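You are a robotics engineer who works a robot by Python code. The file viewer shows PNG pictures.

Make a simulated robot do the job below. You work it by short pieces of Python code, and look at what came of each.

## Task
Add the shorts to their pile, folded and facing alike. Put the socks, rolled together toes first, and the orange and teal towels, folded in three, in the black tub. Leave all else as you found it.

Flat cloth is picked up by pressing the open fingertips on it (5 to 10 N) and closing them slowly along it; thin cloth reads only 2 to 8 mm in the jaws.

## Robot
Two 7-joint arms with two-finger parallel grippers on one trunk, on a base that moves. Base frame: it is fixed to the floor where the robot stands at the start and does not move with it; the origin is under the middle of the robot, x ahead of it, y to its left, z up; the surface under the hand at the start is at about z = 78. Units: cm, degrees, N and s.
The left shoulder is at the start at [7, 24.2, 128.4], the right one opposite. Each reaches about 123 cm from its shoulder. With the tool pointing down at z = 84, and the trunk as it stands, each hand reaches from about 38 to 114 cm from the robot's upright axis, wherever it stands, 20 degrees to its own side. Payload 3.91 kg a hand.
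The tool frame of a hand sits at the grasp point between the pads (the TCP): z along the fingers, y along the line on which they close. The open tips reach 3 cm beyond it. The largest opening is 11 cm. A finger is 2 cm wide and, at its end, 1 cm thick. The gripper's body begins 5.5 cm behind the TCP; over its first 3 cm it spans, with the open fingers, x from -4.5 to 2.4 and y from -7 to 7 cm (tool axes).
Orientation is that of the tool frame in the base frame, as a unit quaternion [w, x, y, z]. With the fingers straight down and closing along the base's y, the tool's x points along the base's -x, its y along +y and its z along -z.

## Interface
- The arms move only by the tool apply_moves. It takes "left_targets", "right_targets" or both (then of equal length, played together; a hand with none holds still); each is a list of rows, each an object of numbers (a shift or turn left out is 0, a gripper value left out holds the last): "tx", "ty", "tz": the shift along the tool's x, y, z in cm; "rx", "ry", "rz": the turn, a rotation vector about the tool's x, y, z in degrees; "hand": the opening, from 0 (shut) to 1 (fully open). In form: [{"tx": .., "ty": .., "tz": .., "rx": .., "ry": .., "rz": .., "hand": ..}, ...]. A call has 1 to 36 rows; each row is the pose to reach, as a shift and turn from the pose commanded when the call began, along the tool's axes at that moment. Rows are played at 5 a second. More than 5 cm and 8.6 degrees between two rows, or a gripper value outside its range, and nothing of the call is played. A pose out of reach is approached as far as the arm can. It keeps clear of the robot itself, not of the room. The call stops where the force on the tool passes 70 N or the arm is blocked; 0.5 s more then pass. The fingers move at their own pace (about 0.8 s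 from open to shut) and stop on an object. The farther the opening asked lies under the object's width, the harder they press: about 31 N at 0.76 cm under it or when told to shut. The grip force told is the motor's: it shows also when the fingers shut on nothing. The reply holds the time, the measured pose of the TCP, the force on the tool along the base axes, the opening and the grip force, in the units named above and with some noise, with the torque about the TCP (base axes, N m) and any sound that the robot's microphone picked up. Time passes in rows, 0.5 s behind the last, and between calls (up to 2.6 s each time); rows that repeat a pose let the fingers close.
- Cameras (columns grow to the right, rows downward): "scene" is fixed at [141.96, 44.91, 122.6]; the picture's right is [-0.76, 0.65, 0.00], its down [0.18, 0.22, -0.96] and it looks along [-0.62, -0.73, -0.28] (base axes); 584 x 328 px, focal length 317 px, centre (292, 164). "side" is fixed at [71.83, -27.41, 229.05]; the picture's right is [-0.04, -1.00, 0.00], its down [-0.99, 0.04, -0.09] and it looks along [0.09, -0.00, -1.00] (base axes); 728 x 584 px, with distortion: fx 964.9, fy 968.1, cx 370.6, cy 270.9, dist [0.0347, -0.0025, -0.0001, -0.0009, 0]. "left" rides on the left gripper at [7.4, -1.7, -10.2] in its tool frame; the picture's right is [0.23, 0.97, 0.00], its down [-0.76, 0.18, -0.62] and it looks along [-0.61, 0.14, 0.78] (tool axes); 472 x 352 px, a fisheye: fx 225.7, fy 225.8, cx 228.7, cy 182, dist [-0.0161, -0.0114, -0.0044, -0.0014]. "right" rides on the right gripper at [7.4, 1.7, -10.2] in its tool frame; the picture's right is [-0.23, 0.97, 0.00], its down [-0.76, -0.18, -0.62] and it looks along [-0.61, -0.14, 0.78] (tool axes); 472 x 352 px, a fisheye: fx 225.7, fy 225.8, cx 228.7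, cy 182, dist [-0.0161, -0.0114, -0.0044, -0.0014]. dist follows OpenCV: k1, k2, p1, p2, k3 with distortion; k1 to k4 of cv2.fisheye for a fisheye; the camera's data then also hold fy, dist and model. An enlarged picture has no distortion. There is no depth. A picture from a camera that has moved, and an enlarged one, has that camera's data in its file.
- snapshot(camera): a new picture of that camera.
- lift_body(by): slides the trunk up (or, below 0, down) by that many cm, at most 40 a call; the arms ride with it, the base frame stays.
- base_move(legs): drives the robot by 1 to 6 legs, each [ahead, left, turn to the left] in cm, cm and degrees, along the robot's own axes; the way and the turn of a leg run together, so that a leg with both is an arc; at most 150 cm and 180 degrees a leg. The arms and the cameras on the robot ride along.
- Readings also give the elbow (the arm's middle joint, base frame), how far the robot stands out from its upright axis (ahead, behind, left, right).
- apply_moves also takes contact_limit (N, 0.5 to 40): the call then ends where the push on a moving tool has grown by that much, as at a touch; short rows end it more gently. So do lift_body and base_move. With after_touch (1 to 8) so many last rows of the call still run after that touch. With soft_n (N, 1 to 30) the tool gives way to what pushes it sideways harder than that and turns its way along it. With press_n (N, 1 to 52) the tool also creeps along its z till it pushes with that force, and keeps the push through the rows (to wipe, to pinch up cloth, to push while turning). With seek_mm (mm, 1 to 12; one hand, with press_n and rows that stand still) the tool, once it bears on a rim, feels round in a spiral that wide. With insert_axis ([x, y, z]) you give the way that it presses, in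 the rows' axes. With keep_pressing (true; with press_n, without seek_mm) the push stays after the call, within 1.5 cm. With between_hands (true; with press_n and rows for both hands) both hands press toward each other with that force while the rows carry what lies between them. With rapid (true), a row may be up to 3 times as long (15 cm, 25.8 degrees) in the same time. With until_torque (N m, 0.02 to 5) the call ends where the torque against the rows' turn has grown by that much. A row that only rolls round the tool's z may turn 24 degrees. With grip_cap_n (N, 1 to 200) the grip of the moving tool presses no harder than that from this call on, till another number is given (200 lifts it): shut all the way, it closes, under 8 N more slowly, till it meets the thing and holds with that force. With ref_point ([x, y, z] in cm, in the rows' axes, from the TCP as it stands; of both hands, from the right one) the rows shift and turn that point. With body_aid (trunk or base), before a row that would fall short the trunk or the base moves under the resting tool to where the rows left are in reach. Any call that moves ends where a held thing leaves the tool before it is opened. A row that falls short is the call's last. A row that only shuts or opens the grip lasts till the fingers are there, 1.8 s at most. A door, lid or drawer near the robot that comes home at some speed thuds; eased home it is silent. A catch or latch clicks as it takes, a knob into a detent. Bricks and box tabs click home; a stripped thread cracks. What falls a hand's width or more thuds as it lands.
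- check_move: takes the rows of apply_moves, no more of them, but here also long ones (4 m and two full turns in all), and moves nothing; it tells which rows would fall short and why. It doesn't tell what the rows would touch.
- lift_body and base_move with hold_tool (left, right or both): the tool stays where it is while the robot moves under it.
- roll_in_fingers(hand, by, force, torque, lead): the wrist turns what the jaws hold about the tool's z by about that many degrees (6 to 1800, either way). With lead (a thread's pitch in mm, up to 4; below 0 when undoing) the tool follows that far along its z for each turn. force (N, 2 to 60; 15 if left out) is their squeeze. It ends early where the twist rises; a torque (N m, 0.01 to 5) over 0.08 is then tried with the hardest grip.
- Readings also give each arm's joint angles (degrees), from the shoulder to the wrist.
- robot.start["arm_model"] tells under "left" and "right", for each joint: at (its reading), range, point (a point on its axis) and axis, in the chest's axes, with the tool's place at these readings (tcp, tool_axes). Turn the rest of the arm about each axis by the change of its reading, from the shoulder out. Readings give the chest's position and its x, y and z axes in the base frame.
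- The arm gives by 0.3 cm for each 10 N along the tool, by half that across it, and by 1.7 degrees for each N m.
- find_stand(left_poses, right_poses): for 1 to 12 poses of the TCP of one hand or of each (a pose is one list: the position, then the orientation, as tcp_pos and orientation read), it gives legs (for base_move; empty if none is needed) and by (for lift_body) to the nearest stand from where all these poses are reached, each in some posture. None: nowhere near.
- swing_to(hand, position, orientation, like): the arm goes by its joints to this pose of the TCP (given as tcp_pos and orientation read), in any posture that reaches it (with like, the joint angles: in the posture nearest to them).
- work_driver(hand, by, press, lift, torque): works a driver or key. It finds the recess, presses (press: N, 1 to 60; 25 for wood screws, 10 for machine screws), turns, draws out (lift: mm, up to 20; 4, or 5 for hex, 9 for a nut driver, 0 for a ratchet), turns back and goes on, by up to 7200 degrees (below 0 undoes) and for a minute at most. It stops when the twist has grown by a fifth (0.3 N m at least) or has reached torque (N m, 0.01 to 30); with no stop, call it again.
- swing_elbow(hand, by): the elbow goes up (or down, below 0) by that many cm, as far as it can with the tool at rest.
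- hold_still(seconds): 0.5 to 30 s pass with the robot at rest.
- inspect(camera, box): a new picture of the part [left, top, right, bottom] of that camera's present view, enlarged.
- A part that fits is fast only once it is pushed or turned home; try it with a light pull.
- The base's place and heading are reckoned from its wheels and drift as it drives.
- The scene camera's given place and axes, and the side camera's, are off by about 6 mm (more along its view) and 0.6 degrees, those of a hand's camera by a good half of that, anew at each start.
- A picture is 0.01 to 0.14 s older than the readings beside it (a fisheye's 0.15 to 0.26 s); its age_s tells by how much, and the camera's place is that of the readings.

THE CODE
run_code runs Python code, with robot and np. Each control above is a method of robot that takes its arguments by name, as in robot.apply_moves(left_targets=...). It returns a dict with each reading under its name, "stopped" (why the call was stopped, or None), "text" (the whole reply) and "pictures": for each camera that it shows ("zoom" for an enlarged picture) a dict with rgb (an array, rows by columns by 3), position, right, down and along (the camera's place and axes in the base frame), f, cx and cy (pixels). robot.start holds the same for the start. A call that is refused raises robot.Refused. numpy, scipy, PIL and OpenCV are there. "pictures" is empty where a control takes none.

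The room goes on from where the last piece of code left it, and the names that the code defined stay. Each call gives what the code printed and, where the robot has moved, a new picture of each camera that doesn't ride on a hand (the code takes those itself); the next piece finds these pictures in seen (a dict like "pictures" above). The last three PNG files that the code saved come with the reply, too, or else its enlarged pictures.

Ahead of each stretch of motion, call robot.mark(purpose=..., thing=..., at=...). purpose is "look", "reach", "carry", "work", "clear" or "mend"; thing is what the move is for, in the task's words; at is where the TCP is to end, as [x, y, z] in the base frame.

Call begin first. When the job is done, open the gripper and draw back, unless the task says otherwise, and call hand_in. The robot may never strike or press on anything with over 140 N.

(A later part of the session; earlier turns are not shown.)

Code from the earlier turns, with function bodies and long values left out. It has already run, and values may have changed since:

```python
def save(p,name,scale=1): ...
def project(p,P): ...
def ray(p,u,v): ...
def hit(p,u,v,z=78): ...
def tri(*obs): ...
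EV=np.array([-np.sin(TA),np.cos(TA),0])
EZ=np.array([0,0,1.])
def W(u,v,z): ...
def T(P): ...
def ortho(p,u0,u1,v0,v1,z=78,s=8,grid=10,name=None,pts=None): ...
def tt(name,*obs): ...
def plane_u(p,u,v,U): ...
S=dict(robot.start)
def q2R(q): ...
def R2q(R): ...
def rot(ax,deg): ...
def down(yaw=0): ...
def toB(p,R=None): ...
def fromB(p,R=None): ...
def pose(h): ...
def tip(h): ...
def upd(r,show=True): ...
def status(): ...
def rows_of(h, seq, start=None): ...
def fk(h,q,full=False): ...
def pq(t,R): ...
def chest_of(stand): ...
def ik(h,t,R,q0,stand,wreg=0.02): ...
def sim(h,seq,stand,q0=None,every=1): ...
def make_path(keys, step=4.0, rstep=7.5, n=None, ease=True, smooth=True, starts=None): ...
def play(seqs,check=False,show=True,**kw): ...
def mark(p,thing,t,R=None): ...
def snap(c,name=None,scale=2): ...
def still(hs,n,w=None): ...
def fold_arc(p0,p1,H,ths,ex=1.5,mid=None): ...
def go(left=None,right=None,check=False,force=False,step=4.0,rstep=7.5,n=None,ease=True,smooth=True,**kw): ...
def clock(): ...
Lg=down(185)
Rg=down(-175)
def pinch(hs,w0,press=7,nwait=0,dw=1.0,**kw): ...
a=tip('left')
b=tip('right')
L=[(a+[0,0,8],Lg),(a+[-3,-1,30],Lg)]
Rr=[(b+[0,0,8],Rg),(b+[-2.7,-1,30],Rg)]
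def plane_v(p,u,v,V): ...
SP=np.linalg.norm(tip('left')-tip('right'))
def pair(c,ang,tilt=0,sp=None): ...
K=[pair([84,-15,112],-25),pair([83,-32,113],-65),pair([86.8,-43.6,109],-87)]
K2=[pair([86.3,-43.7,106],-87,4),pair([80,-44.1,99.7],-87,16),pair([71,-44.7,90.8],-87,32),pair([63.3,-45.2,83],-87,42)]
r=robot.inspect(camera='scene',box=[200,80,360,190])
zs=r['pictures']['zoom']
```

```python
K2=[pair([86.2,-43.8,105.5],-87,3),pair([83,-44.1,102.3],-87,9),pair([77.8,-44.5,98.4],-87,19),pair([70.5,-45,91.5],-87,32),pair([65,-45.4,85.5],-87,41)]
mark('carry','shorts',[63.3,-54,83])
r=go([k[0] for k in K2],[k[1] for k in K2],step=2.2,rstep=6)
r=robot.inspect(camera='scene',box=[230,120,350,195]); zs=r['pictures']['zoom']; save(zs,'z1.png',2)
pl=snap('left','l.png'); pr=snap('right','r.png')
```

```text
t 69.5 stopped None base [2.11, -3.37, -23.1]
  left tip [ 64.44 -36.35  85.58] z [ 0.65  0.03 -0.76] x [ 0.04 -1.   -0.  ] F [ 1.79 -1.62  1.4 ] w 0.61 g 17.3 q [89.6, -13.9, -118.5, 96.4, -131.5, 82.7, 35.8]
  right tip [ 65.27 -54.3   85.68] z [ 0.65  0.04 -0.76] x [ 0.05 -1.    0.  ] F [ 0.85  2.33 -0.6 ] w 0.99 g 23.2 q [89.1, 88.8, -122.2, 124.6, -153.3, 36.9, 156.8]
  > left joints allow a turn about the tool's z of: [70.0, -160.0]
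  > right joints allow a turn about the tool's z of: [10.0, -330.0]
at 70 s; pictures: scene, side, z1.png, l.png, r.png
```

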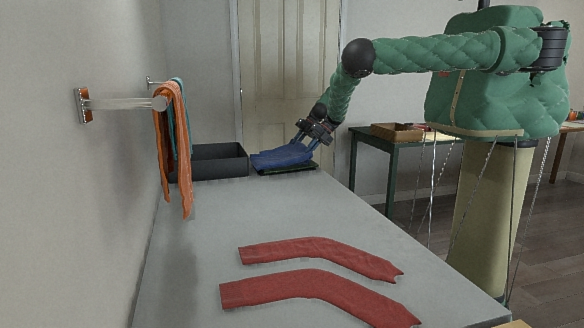

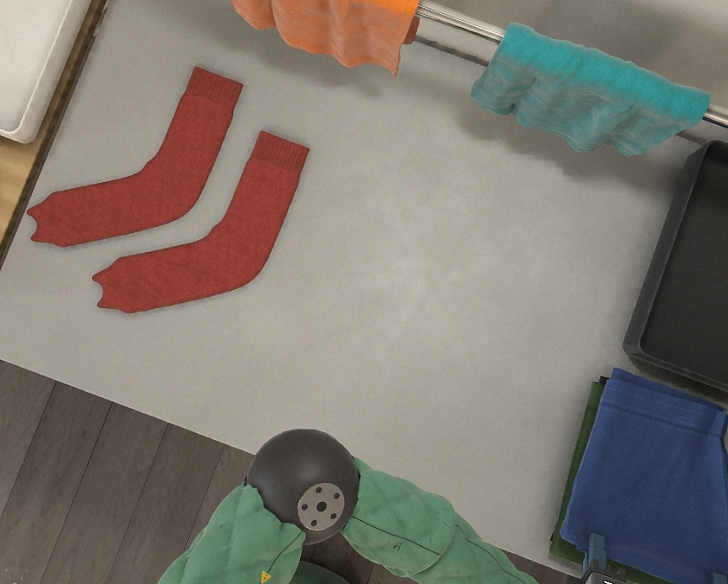

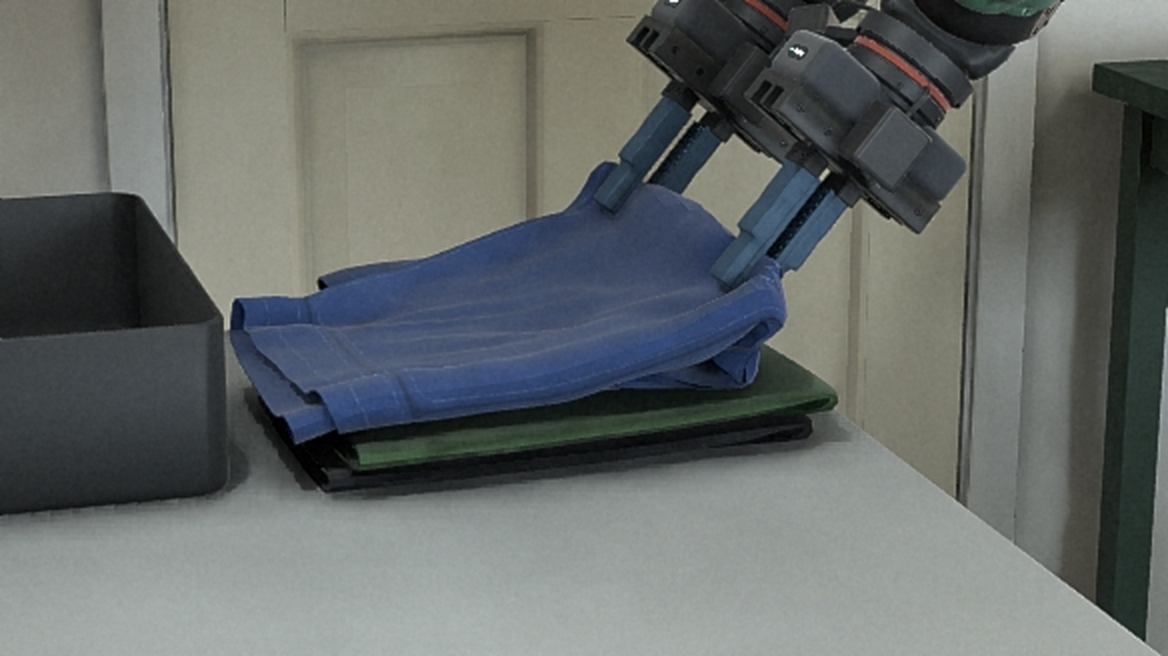

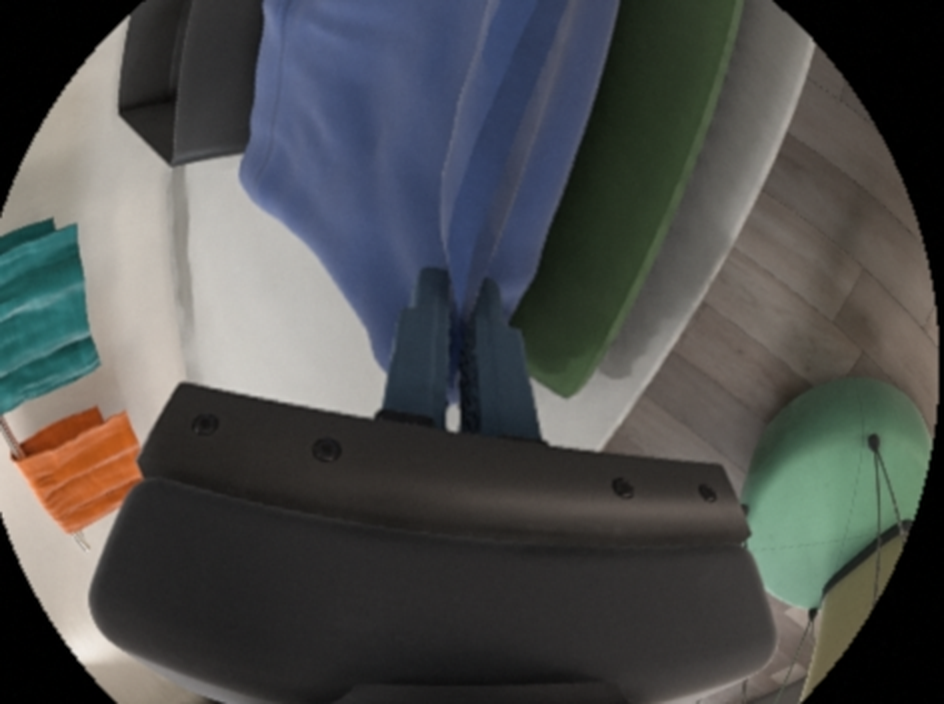

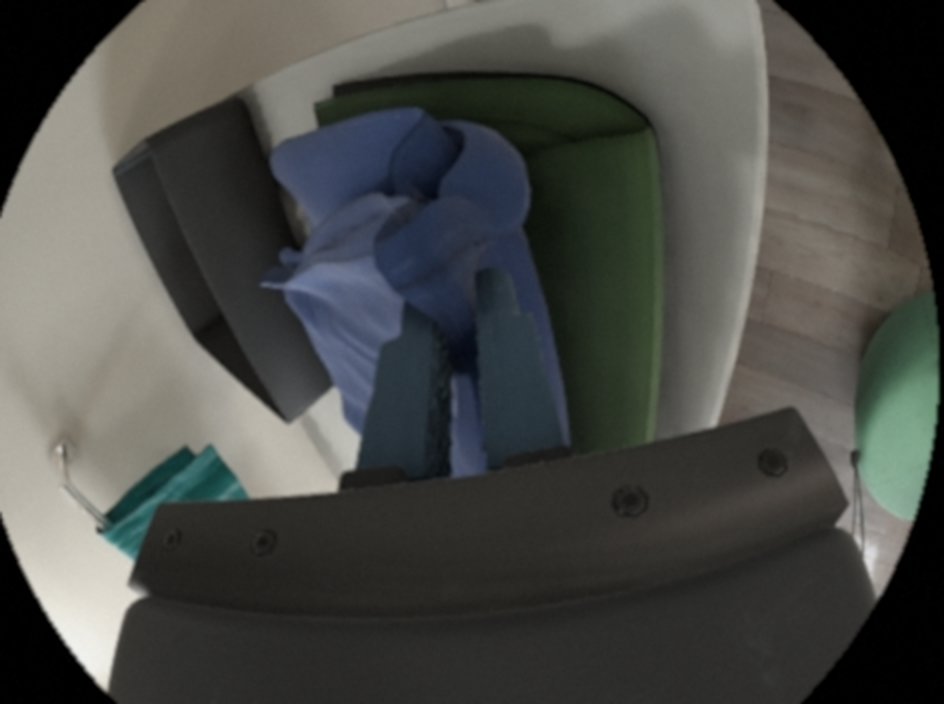

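```python
k=pair([62.2,-45.4,83.6],-87,38)
go([k[0]],[k[1]],check=True)
r=go([k[0]],[k[1]],step=1.2)
mark('clear','shorts',[57,-54,91])
k=pair([61.9,-45.4,84.1],-87,38)
r=go([k[0]+(2.8,)],[k[1]+(3.0,)],n=2)
k1=pair([58.8,-45.5,86.3],-87,32); k2=pair([58,-45,94],-87,12)
r=go([k1[0]+(3,),k2[0]+(4,)],[k1[1]+(3,),k2[1]+(4,)],step=2.5)
r=robot.inspect(camera='scene',box=[230,120,350,195]); zs=r['pictures']['zoom']; save(zs,'z1.png',2)
pl=snap('left','l.png'); pr=snap('right','r.png')
```

```text
rows 3 every row is in reach
t 71.9 stopped None base [2.11, -3.37, -23.1]
  left tip [ 61.74 -36.49  83.59] z [ 0.62  0.03 -0.79] x [ 0.05 -1.   -0.  ] F [ 2.02 -0.65  1.8 ] w 0.61 g 17.5 q [87.7, -14.5, -118.7, 96.9, -130.7, 83.0, 36.9]
  right tip [ 62.72 -54.35  83.64] z [ 0.62  0.03 -0.79] x [ 0.05 -1.    0.  ] F [0.81 0.9  0.1 ] w 0.99 g 23.1 q [87.2, 89.4, -122.7, 125.4, -153.1, 37.8, 156.5]
  > left joints allow a turn about the tool's z of: [70.0, -160.0]
  > right joints allow a turn about the tool's z of: [10.0, -330.0]
t 73.0 stopped None base [2.11, -3.36, -23.1]
  left tip [ 61.45 -36.4   84.12] z [ 0.61  0.03 -0.79] x [ 0.06 -1.    0.  ] F [1.63 0.27 1.3 ] w 2.81 g 0.0 q [87.9, -14.3, -118.1, 97.5, -130.0, 83.4, 37.2]
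  right tip [ 62.37 -54.35  84.1 ] z [ 0.62  0.03 -0.79] x [ 0.06 -1.    0.  ] F [ 0.76  0.   -0.2 ] w 3.0 g 0.0 q [87.3, 90.2, -122.4, 125.9, -152.1, 37.6, 154.9]
  > left joints allow a turn about the tool's z of: [70.0, -160.0]
  > right joints allow a turn about the tool's z of: [10.0, -320.0]
t 75.4 stopped None base [2.11, -3.36, -23.1]
  left tip [ 57.51 -36.05  93.99] z [ 0.21  0.02 -0.98] x [ 0.05 -1.   -0.  ] F [0.54 0.02 0.4 ] w 4.03 g 0.2 q [88.7, -7.0, -102.7, 100.2, -105.4, 82.4, 22.7]
  right tip [ 58.54 -53.89  93.97] z [ 0.21  0.02 -0.98] x [ 0.05 -1.   -0.  ] F [ 0.49 -0.12  0.  ] w 3.99 g 0.1 q [92.7, 91.3, -108.7, 128.2, -107.8, 67.6, 127.5]
  > left joints allow a turn about the tool's z of: [190.0, -170.0]
  > right joints allow a turn about the tool's z of: [40.0, -290.0]
at 75 s; pictures: scene, side, z1.png, l.png, r.png
```

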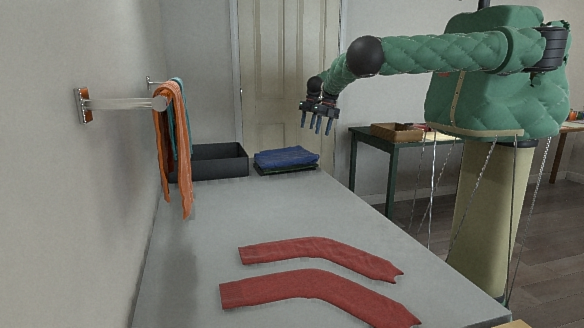

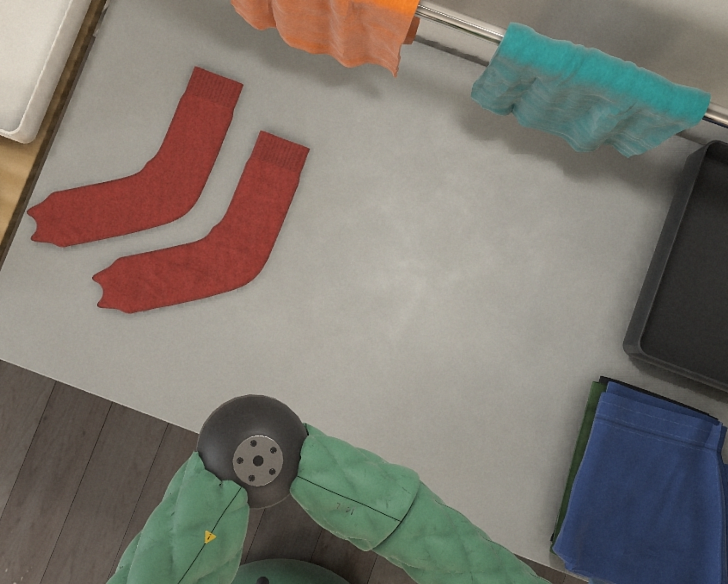

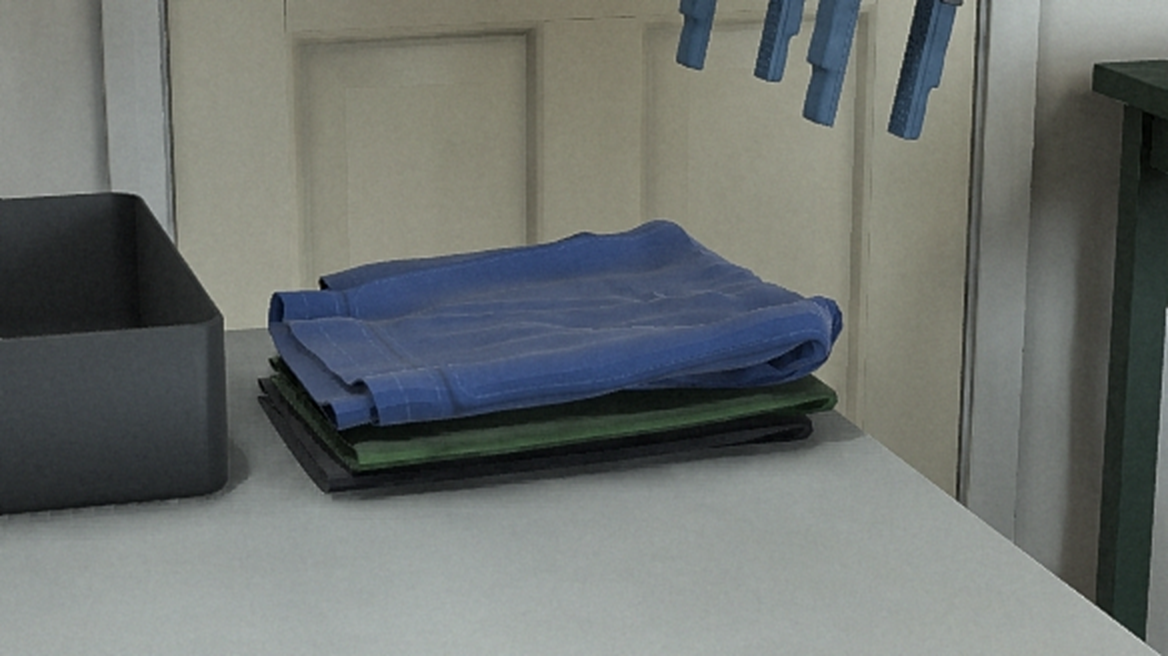

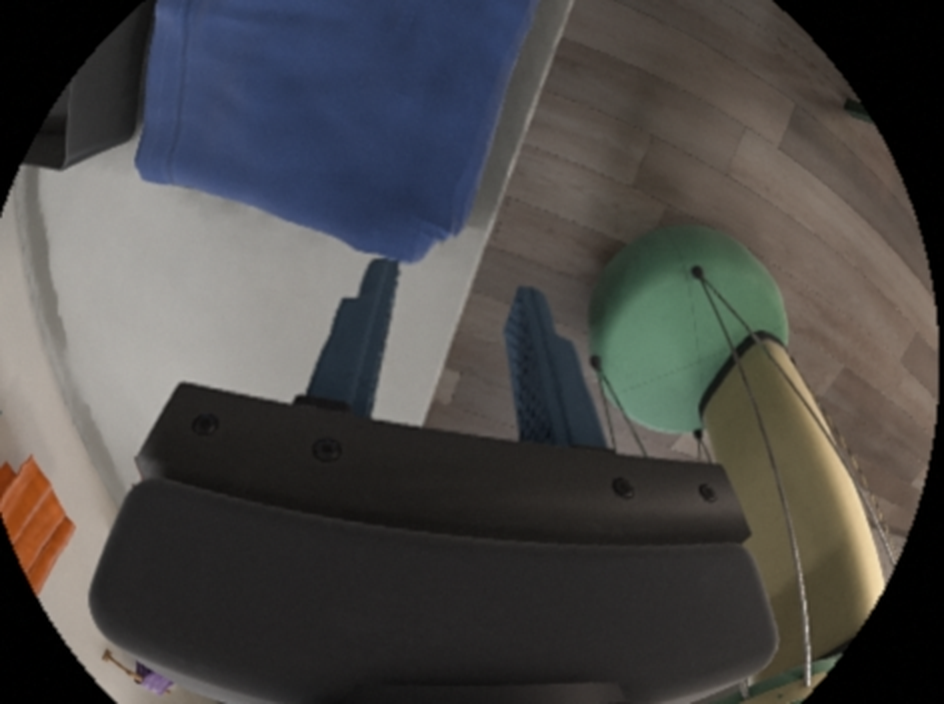

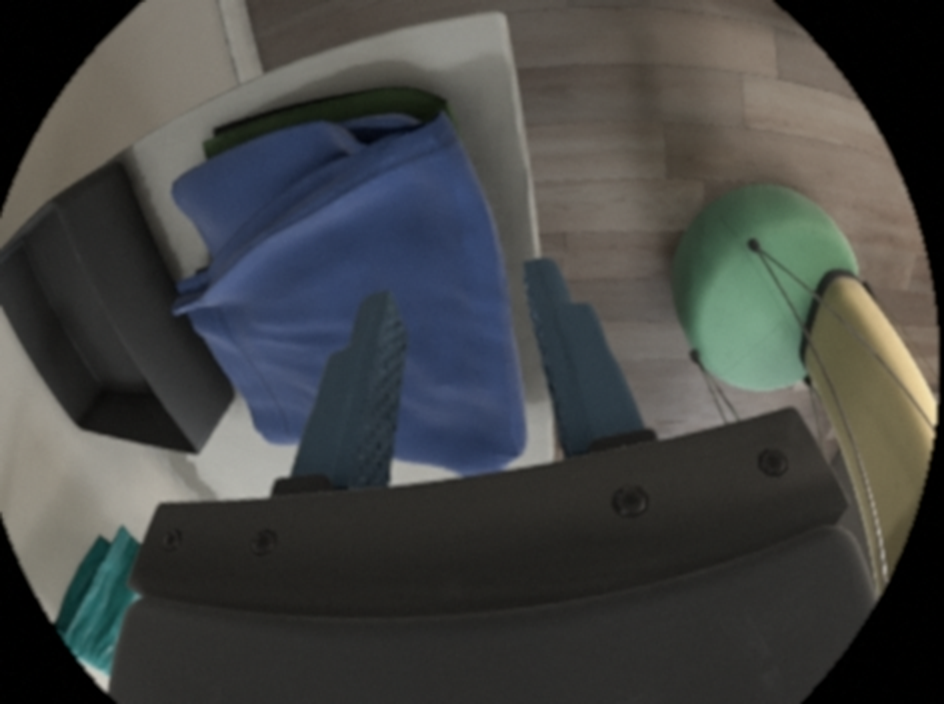

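```python
sideA=snap('side'); ortho(sideA,62,115,18,68,z=78.5,s=18,grid=5,name='o1.png')
def spindle(az,tilt,roll):
    a=np.array([np.cos(np.radians(az))*np.cos(np.radians(tilt)),np.sin(np.radians(az))*np.cos(np.radians(tilt)),-np.sin(np.radians(tilt))])
    y=np.cross(EZ,a); y/=np.linalg.norm(y); x=np.cross(y,a)     # x points down at roll 0
    return np.stack([x,y,a],1)@rot('z',roll)
st=(6,22,0,128.3)
print(spindle(-65,20,0))
qr=sim('right',[([70,10,100],down(-200)),([80.6,57,78],down(-145)),([100,32,112],down(-117)),([74.5,43.5,78],down(-145)),([80,15,118],down(-65))],st)
for tp in ([82,12,115],[80,16,115],[85,16,115]):
  for az in (-55,-65,-75):
    for roll in (0,180):
        q,ep,er,el=ik('left',tp,spindle(az,20,roll),[95,35,-100,95,-30,10,150],st); q,ep,er,el=ik('left',tp,spindle(az,20,roll),q,st)
        print(tp,az,roll,np.round(q),round(ep,1),round(er,1),np.round(el))
```

```text
[[-0.14  0.91  0.4 ]
 [ 0.31  0.42 -0.85]
 [-0.94  0.   -0.34]]
right 0 [ 70  10 100] [  95.   44. -103.  121.  -92.   80.   97.] err 0.0 0.0 elbow [ 55. -37. 131.]
right 1 [81. 57. 78.] [  77.  -12. -105.   60.  -96.   73.   39.] err 0.0 0.0 elbow [ 64.  12. 115.]
right 2 [100  32 112] [ 96.   8. -94.  62. -84.  90.  -9.] err 0.0 0.0 elbow [ 67.  -6. 134.]
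right 3 [74. 44. 78.] [  75.    6. -102.   86. -105.   76.   49.] err 0.0 0.0 elbow [ 66.  -4. 113.]
right 4 [ 80  15 118] [ 97.  35. -86. 105. -83.  96. -45.] err 0.0 0.0 elbow [ 60. -30. 134.]
[82, 12, 115] -55 0 [ 118.   29. -130.  119.  -14.  -24.  126.] 0.0 0.0 [ 58.  70. 149.]
[82, 12, 115] -55 180 [ 30.  -0. -20. 119.  39. -78. 167.] 0.0 0.0 [44. 45. 83.]
[82, 12, 115] -65 0 [ 114.   32. -125.  115.  -28.  -12.  132.] 0.0 0.0 [ 58.  73. 145.]
[82, 12, 115] -65 180 [ 37.  13. -28. 115.  56. -69. 169.] 0.0 0.0 [48. 56. 88.]
[82, 12, 115] -75 0 [ 103.   37. -112.  111.  -43.    5.  136.] 0.0 0.0 [ 58.  76. 137.]
[82, 12, 115] -75 180 [ 80.  40. -84. 111.  92. -23. 170.] 0.0 0.1 [ 57.  78. 121.]
[80, 16, 115] -55 0 [ 119.   34. -131.  123.  -15.  -24.  125.] 0.0 0.0 [ 56.  74. 148.]
[80, 16, 115] -55 180 [ 28.   2. -18. 123.  42. -80. 167.] 0.0 0.0 [42. 47. 82.]
[80, 16, 115] -65 0 [ 115.   37. -126.  119.  -30.  -11.  131.] 0.0 0.0 [ 55.  77. 145.]
[80, 16, 115] -65 180 [ 35.  16. -26. 119.  59. -69. 169.] 0.0 0.0 [46. 60. 87.]
[80, 16, 115] -75 0 [ 103.   42. -112.  115.  -44.    6.  135.] 0.0 0.0 [ 55.  80. 136.]
[80, 16, 115] -75 180 [ 80.  45. -84. 115.  95. -23. 167.] 0.0 0.1 [ 54.  82. 121.]
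[85, 16, 115] -55 0 [ 117.   33. -130.  116.  -19.  -19.  128.] 0.0 0.0 [ 57.  73. 147.]
[85, 16, 115] -55 180 [ 33.   6. -20. 116.  45. -75. 168.] 0.0 0.0 [45. 50. 85.]
[85, 16, 115] -65 0 [ 111.   37. -122.  113.  -34.   -5.  134.] 0.0 0.0 [ 57.  76. 142.]
[85, 16, 115] -65 180 [ 42.  23. -34. 113.  64. -60. 169.] 0.0 0.0 [50. 65. 93.]
[85, 16, 115] -75 0 [  97.   41. -105.  108.  -44.   12.  133.] 0.0 0.0 [ 57.  79. 133.]
[85, 16, 115] -75 180 [ 73.  41. -74. 108.  99. -30. 159.] 0.0 0.0 [ 55.  79. 116.]
at 75 s; pictures: o1.png
```

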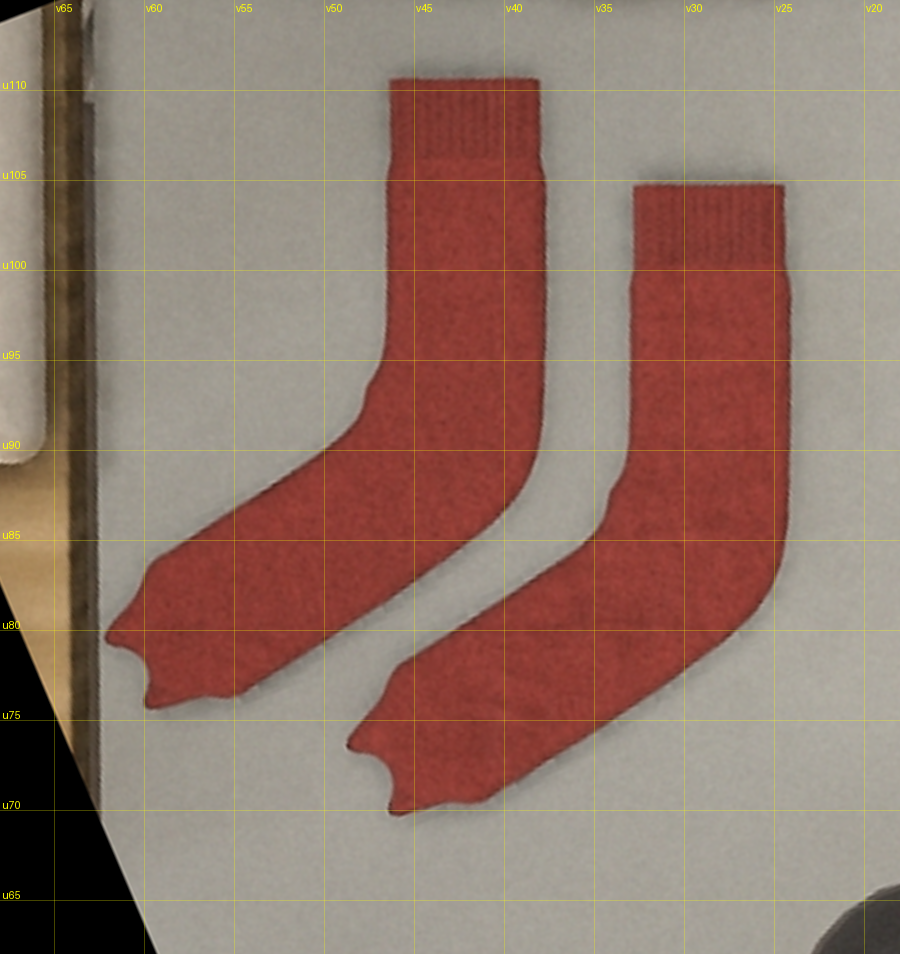

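```python
FA=121.8; fd=np.array([np.cos(np.radians(FA)),np.sin(np.radians(FA)),0]); Rk=down(-148.2)
PB=np.array([80.2,56.85,0]); PA=np.array([74.3,43.35,0])
mark('reach','socks',PB+[0,0,78.3])
r=upd(robot.base_move(legs=[[2.5,25,0]]))
L=[([66,30,106],rot('v',-10)@down(60),4),([66,58,118],rot('z',0)@spindle(-50,65,0),4)]
Rr=[([70,8,96],down(-215),4.5),([78,45,88],down(-160),4.5)]
st=(6,22,0,128.3)
sim('left',[(tip('left'),pose('left')[1])]+L+[([72,40,116],spindle(-65,30,0)),([82,12,115],spindle(-70,20,0))],st)
sim('right',[(tip('right'),pose('right')[1])]+Rr+[(PB+[0,0,80],Rk)],st)
```

```text
t 77.7 stopped None base [13.99, 18.7, -23.1]
  left tip [ 59.94 -10.81  93.98] z [ 0.21  0.01 -0.98] x [ 0.05 -1.   -0.  ] F [0.62 0.59 0.6 ] w 4.03 g 0.0 q [88.7, -6.9, -102.7, 100.4, -105.5, 82.3, 22.7]
  right tip [ 60.93 -28.7   94.06] z [ 0.21  0.01 -0.98] x [ 0.05 -1.   -0.  ] F [ 0.51 -0.43  0.  ] w 3.99 g 0.1 q [92.7, 91.3, -108.7, 128.2, -107.9, 67.7, 127.6]
left 0 [ 60. -11.  94.] [  89.   -7. -103.  101. -105.   83.   23.] err 0.0 0.0 elbow [ 67.  36. 126.]
left 1 [ 66  30 106] [ 100.   41. -102.  130.  -98.   81.  -31.] err 0.0 0.0 elbow [ 56.  79. 135.]
left 2 [ 66  58 118] [  62.   77.  -46.  132.  -88.   83. -170.] err 2.1 6.8 elbow [ 28.  98. 123.]
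left 3 [ 72  40 116] [ 135.   62. -145.  133.  -96.    6. -170.] err 1.6 6.0 elbow [ 35.  93. 145.]
left 4 [ 82  12 115] [  99.   38. -107.  113. -117.    8. -151.] err 0.0 0.0 elbow [ 58.  77. 134.]
right 0 [ 61. -29.  94.] [  91.   91. -108.  128. -108.   67.  128.] err 0.0 0.0 elbow [ 16. -56. 127.]
right 1 [70  8 96] [  92.   46. -104.  120.  -96.   78.  110.] err 0.0 0.0 elbow [ 54. -38. 129.]
right 2 [78 45 88] [  85.    4. -103.   85.  -95.   76.   62.] err 0.0 0.0 elbow [ 67.  -2. 122.]
right 3 [80. 57. 80.] [  77.  -11. -103.   63.  -96.   74.   44.] err 0.0 0.0 elbow [ 65.  11. 116.]
at 78 s; pictures: scene, side
```

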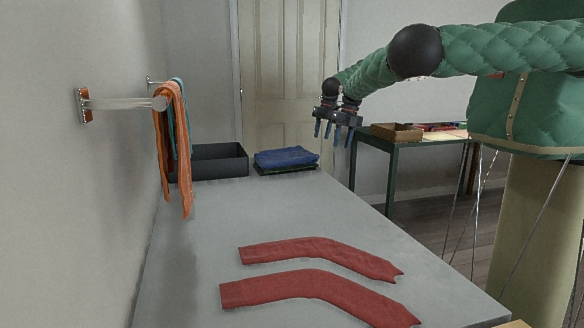

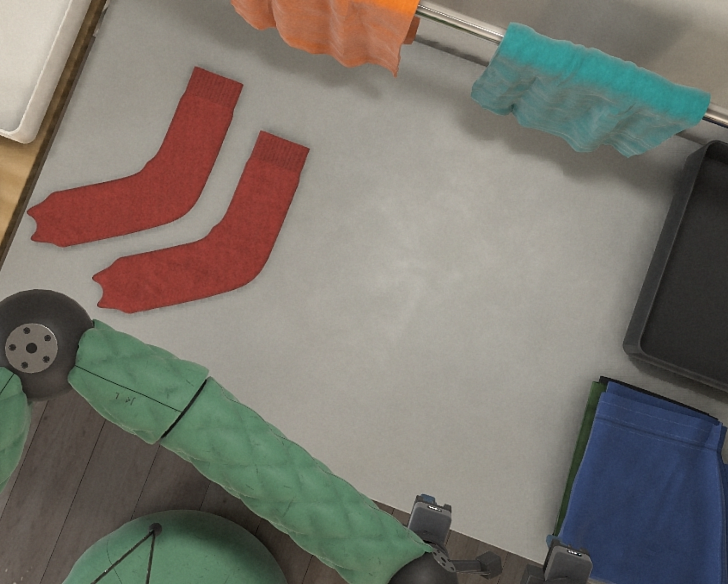

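```python
Lk=down(211.8)
L=[([70,25,92],down(150),4.5),(PB+[0,0,82.5],Lk,4.5)]
Rr=[([64,-18,98],down(-235),4.5),([68,-6,98],down(-190),5.5)]
r=go(L,Rr,step=4.5)
pl=snap('left','l.png')
ortho(pl,68,95,42,68,z=78.4,s=30,grid=5,name='o1.png',pts=[(79.6,62.1),(75.7,59.9),(80.2,56.85)])
```

```text
t 82.5 stopped None base [13.98, 18.68, -23.1]
  left tip [80.19 56.71 82.46] z [ 0.  0. -1.] x [0.85 0.52 0.  ] F [0.37 0.16 0.1 ] w 4.33 g 0.0 q [78.6, 55.4, -100.9, 101.5, -101.2, 71.3, 80.1]
  right tip [67.95 -6.05 97.95] z [ 0.  0. -1.] x [ 0.98 -0.17  0.  ] F [ 0.38 -0.38 -0.5 ] w 5.47 g 0.0 q [94.9, 62.4, -106.1, 124.5, -95.3, 78.8, 72.4]
  > left joints allow a turn about the tool's z of: [250.0, -90.0]
  > right joints allow a turn about the tool's z of: [100.0, -240.0]
at 83 s; pictures: scene, side, l.png, o1.png
```

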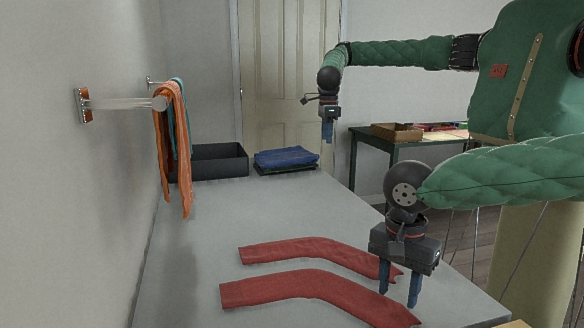

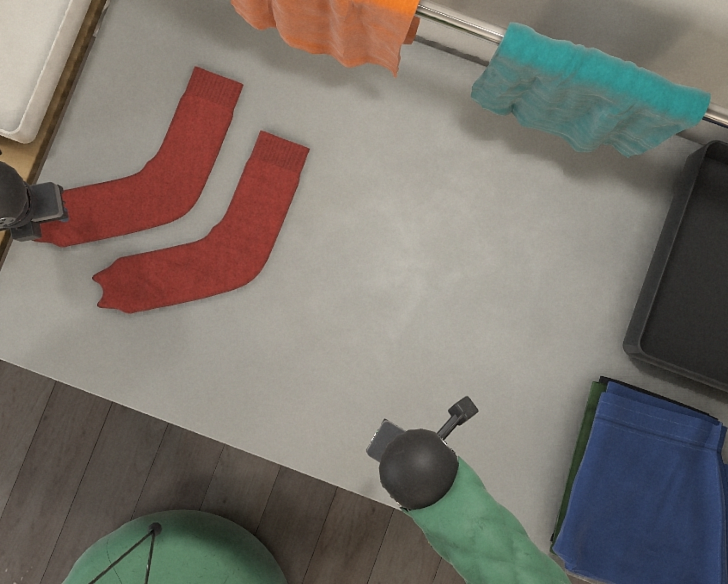

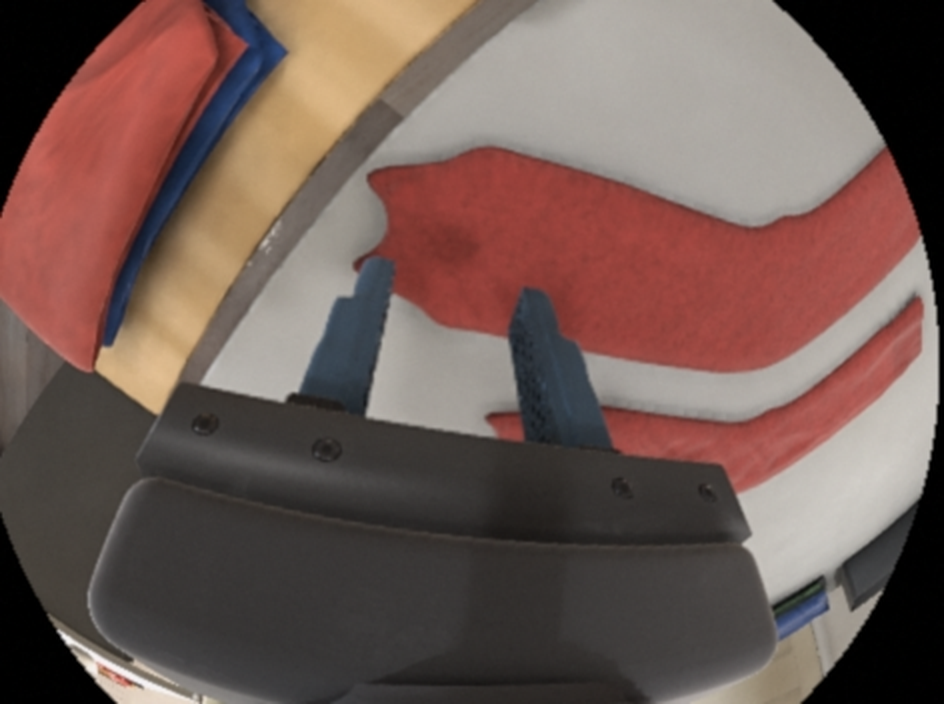

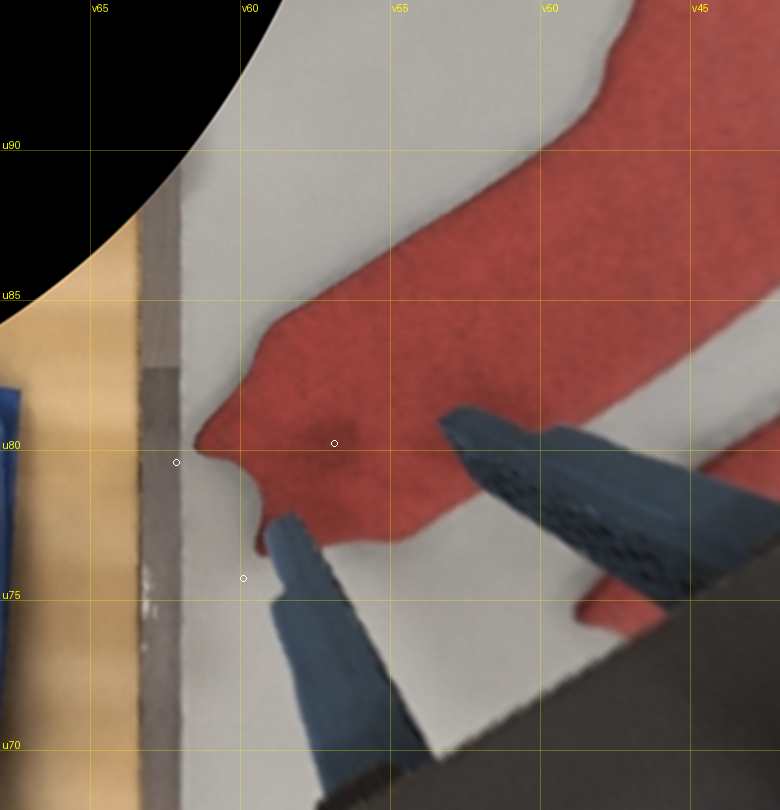

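```python
PB=np.array([80.8,56.25,0]); PA=np.array([74.9,42.8,0])
r=go([(PB+[0,0,79.1],Lk)],n=3)
r=pinch(['left'],4.5,press=7,nwait=5,dw=1.0)
pl=snap('left','l.png')
if S['left_grip_width']>0.15:
    mark('carry','socks',[101,26,116])
    r=go([(PB+[2,-3,88],Lk),([94,40,106],down(225)),([101,26,116],down(240))],step=3.2)
    r=robot.inspect(camera='scene',box=[150,70,450,300]); zs=r['pictures']['zoom']; save(zs,'z1.png',2)
    pl=snap('left','l2.png')
```

```text
t 83.6 stopped None base [13.98, 18.68, -23.1]
  left tip [80.82 56.17 79.13] z [ 0.  0. -1.] x [0.85 0.52 0.  ] F [0.06 0.35 0.5 ] w 4.33 g 0.1 q [76.3, 53.6, -101.1, 98.9, -102.5, 69.3, 79.9]
  right tip [67.94 -6.08 97.95] z [ 0.  0. -1.] x [ 0.98 -0.17  0.  ] F [ 0.55 -0.52 -0.4 ] w 5.47 g 0.2 q [94.9, 62.4, -106.1, 124.5, -95.3, 78.8, 72.5]
  > left joints allow a turn about the tool's z of: [250.0, -90.0]
t 86.3 stopped None base [13.97, 18.68, -23.1]
  left tip [80.85 56.11 78.22] z [-0. -0. -1.] x [ 0.85  0.52 -0.  ] F [0.73 0.32 5.9 ] w 0.34 g 30.7 q [75.5, 53.2, -101.0, 98.1, -102.6, 68.7, 79.6]
  right tip [67.93 -6.14 97.94] z [ 0.  0. -1.] x [ 0.98 -0.17  0.  ] F [ 0.46 -0.56 -0.5 ] w 5.47 g 0.2 q [94.9, 62.3, -106.1, 124.4, -95.3, 78.8, 72.4]
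  > left joints allow a turn about the tool's z of: [250.0, -90.0]
t 91.4 stopped None base [13.97, 18.68, -23.1]
  left tip [100.98  26.13 115.76] z [ 0.01  0.01 -1.  ] x [0.49 0.87 0.01] F [-0.01 -0.22 -0.3 ] w 0.34 g 31.0 q [96.4, 19.6, -89.7, 69.0, -86.1, 94.0, 109.7]
  right tip [67.93 -6.17 97.93] z [ 0.  0. -1.] x [ 0.98 -0.17  0.  ] F [ 0.21 -0.24  0.  ] w 5.47 g 0.0 q [95.2, 62.4, -105.9, 124.8, -95.2, 79.1, 72.8]
  > left joints allow a turn about the tool's z of: [280.0, -60.0]
at 92 s; pictures: scene, side, l.png, z1.png, l2.png
```

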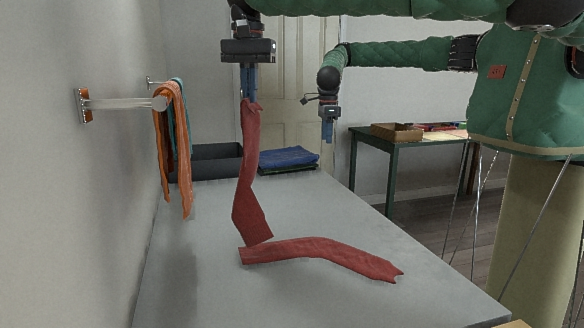

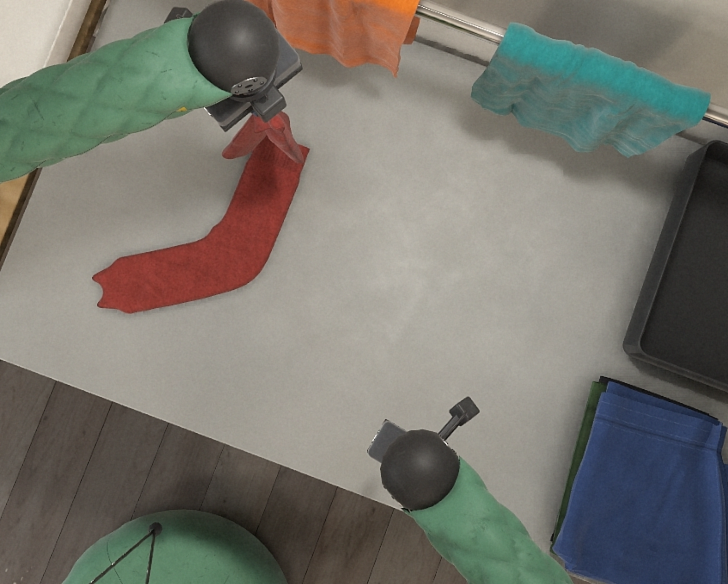

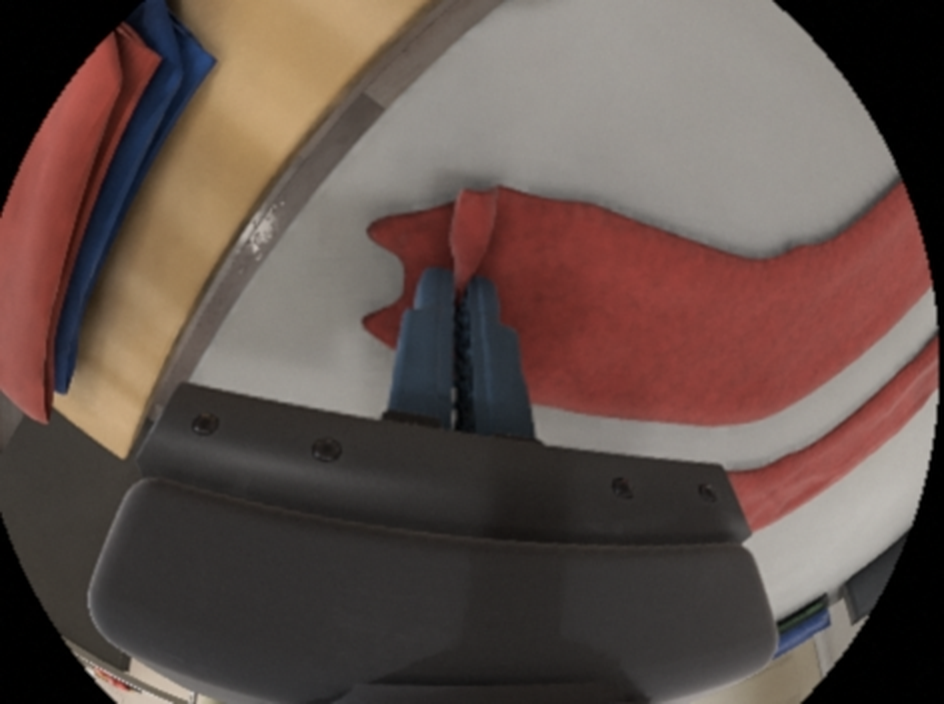

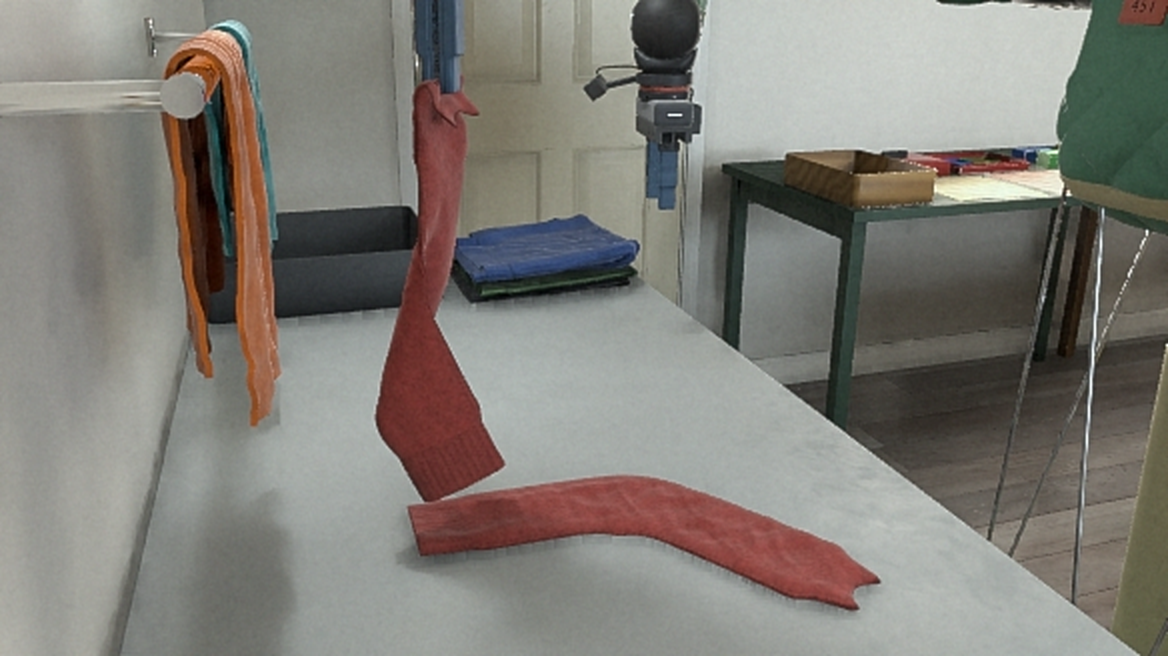

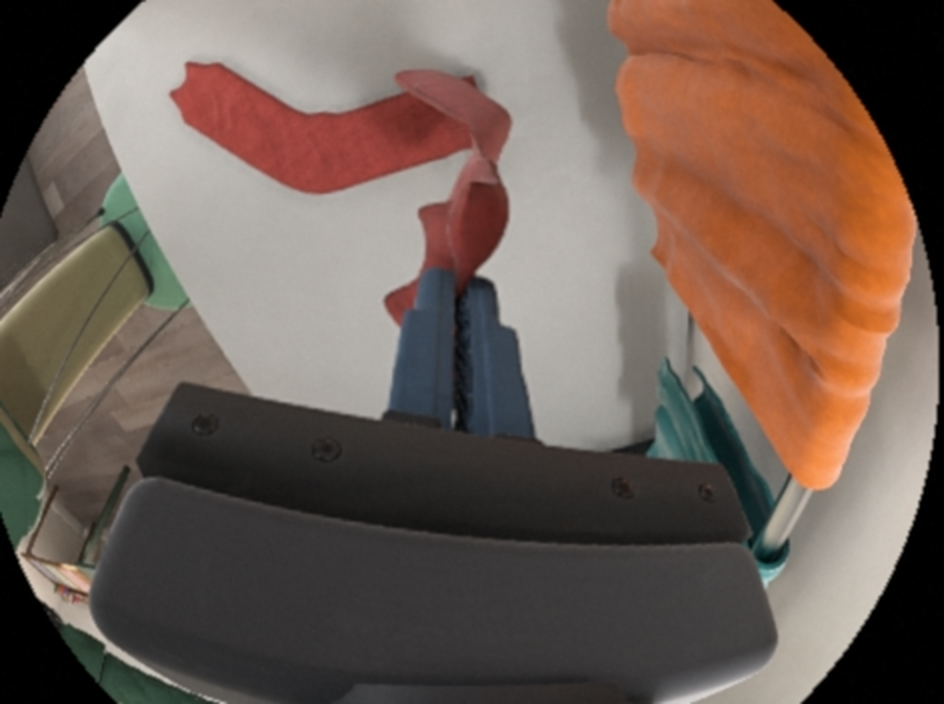

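```python
r=robot.inspect(camera='scene',box=[150,70,450,300]); zs=r['pictures']['zoom']; save(zs,'z1.png',2)
r=robot.inspect(camera='side',box=[190,80,350,210]); zz=r['pictures']['zoom']; save(zz,'z2.png',1.5)
pl=snap('left','l2.png')
print(T(tri((zs,503/2,464/2),(pl,397/2,76/2))[0]))
```

```text
[98.1  34.01 87.18]
at 95 s; pictures: z1.png, z2.png, l2.png
```

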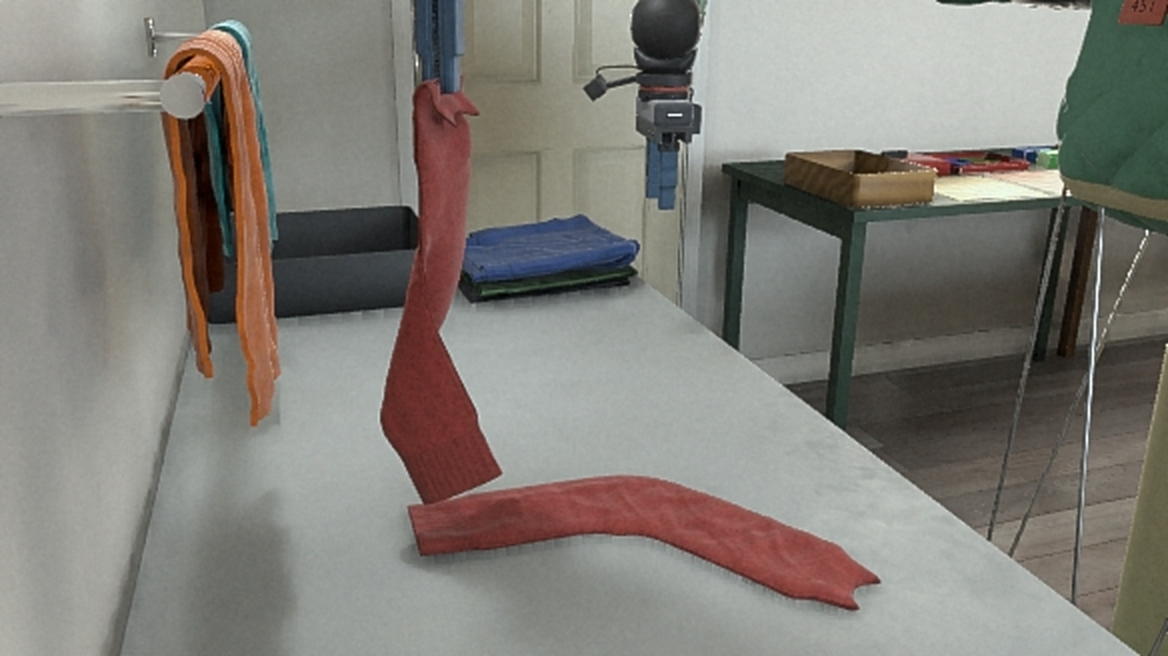

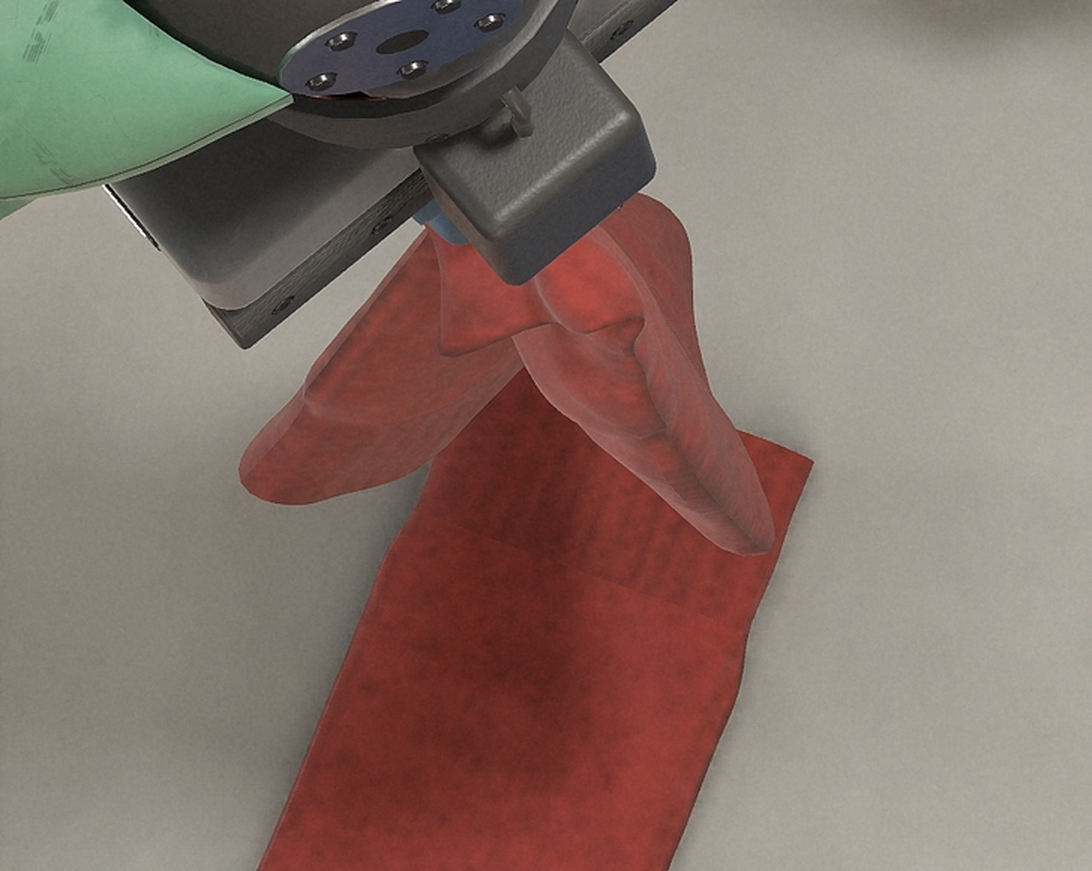

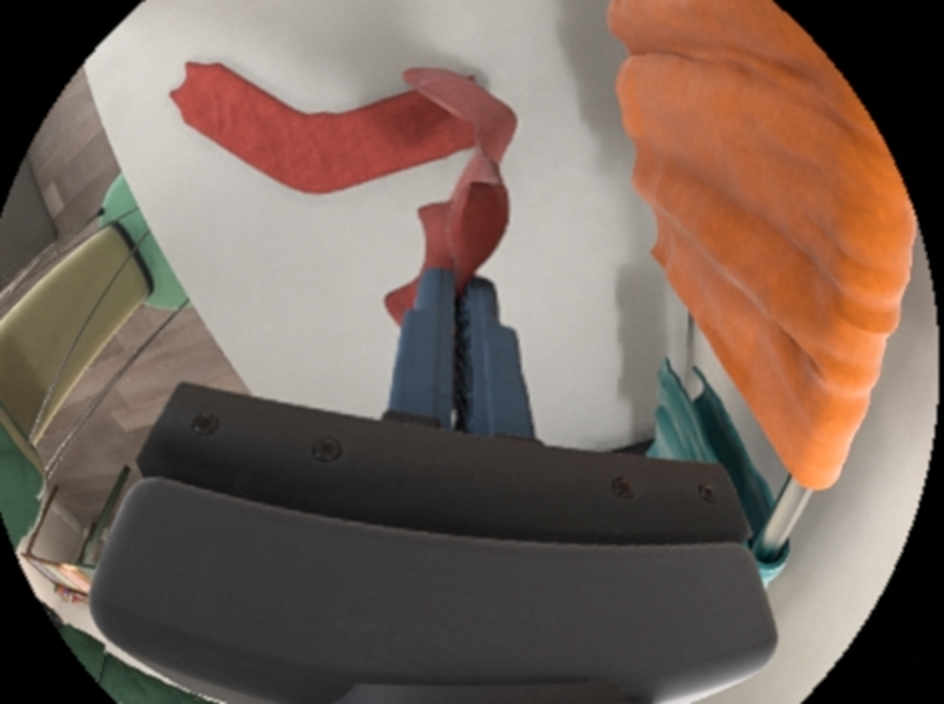

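```python
mark('carry','socks',PA+[0,0,79.5])
r=go([([103,21.5,113.5],down(222)),([96,22.5,107],down(222)),([85.5,28,98],down(220)),([78.3,36.8,88.5],down(214)),(PA+[0,0,80],Lk)],step=2.4)
r=robot.inspect(camera='scene',box=[200,170,450,320]); zs=r['pictures']['zoom']; save(zs,'z1.png',2)
pl=snap('left','l2.png')
```

```text
t 101.2 stopped None base [13.97, 18.68, -23.1]
  left tip [74.8  42.66 79.97] z [-0. -0. -1.] x [ 0.85  0.53 -0.  ] F [0.  0.  0.1] w 0.34 g 31.3 q [76.8, 46.9, -102.6, 108.4, -106.6, 71.8, 96.8]
  right tip [67.93 -6.16 97.93] z [ 0.  0. -1.] x [ 0.98 -0.17  0.  ] F [ 0.43 -0.25 -0.3 ] w 5.47 g 0.0 q [95.1, 62.4, -106.0, 124.5, -95.1, 79.0, 72.4]
  > left joints allow a turn about the tool's z of: [270.0, -80.0]
at 101 s; pictures: scene, side, z1.png, l2.png
```

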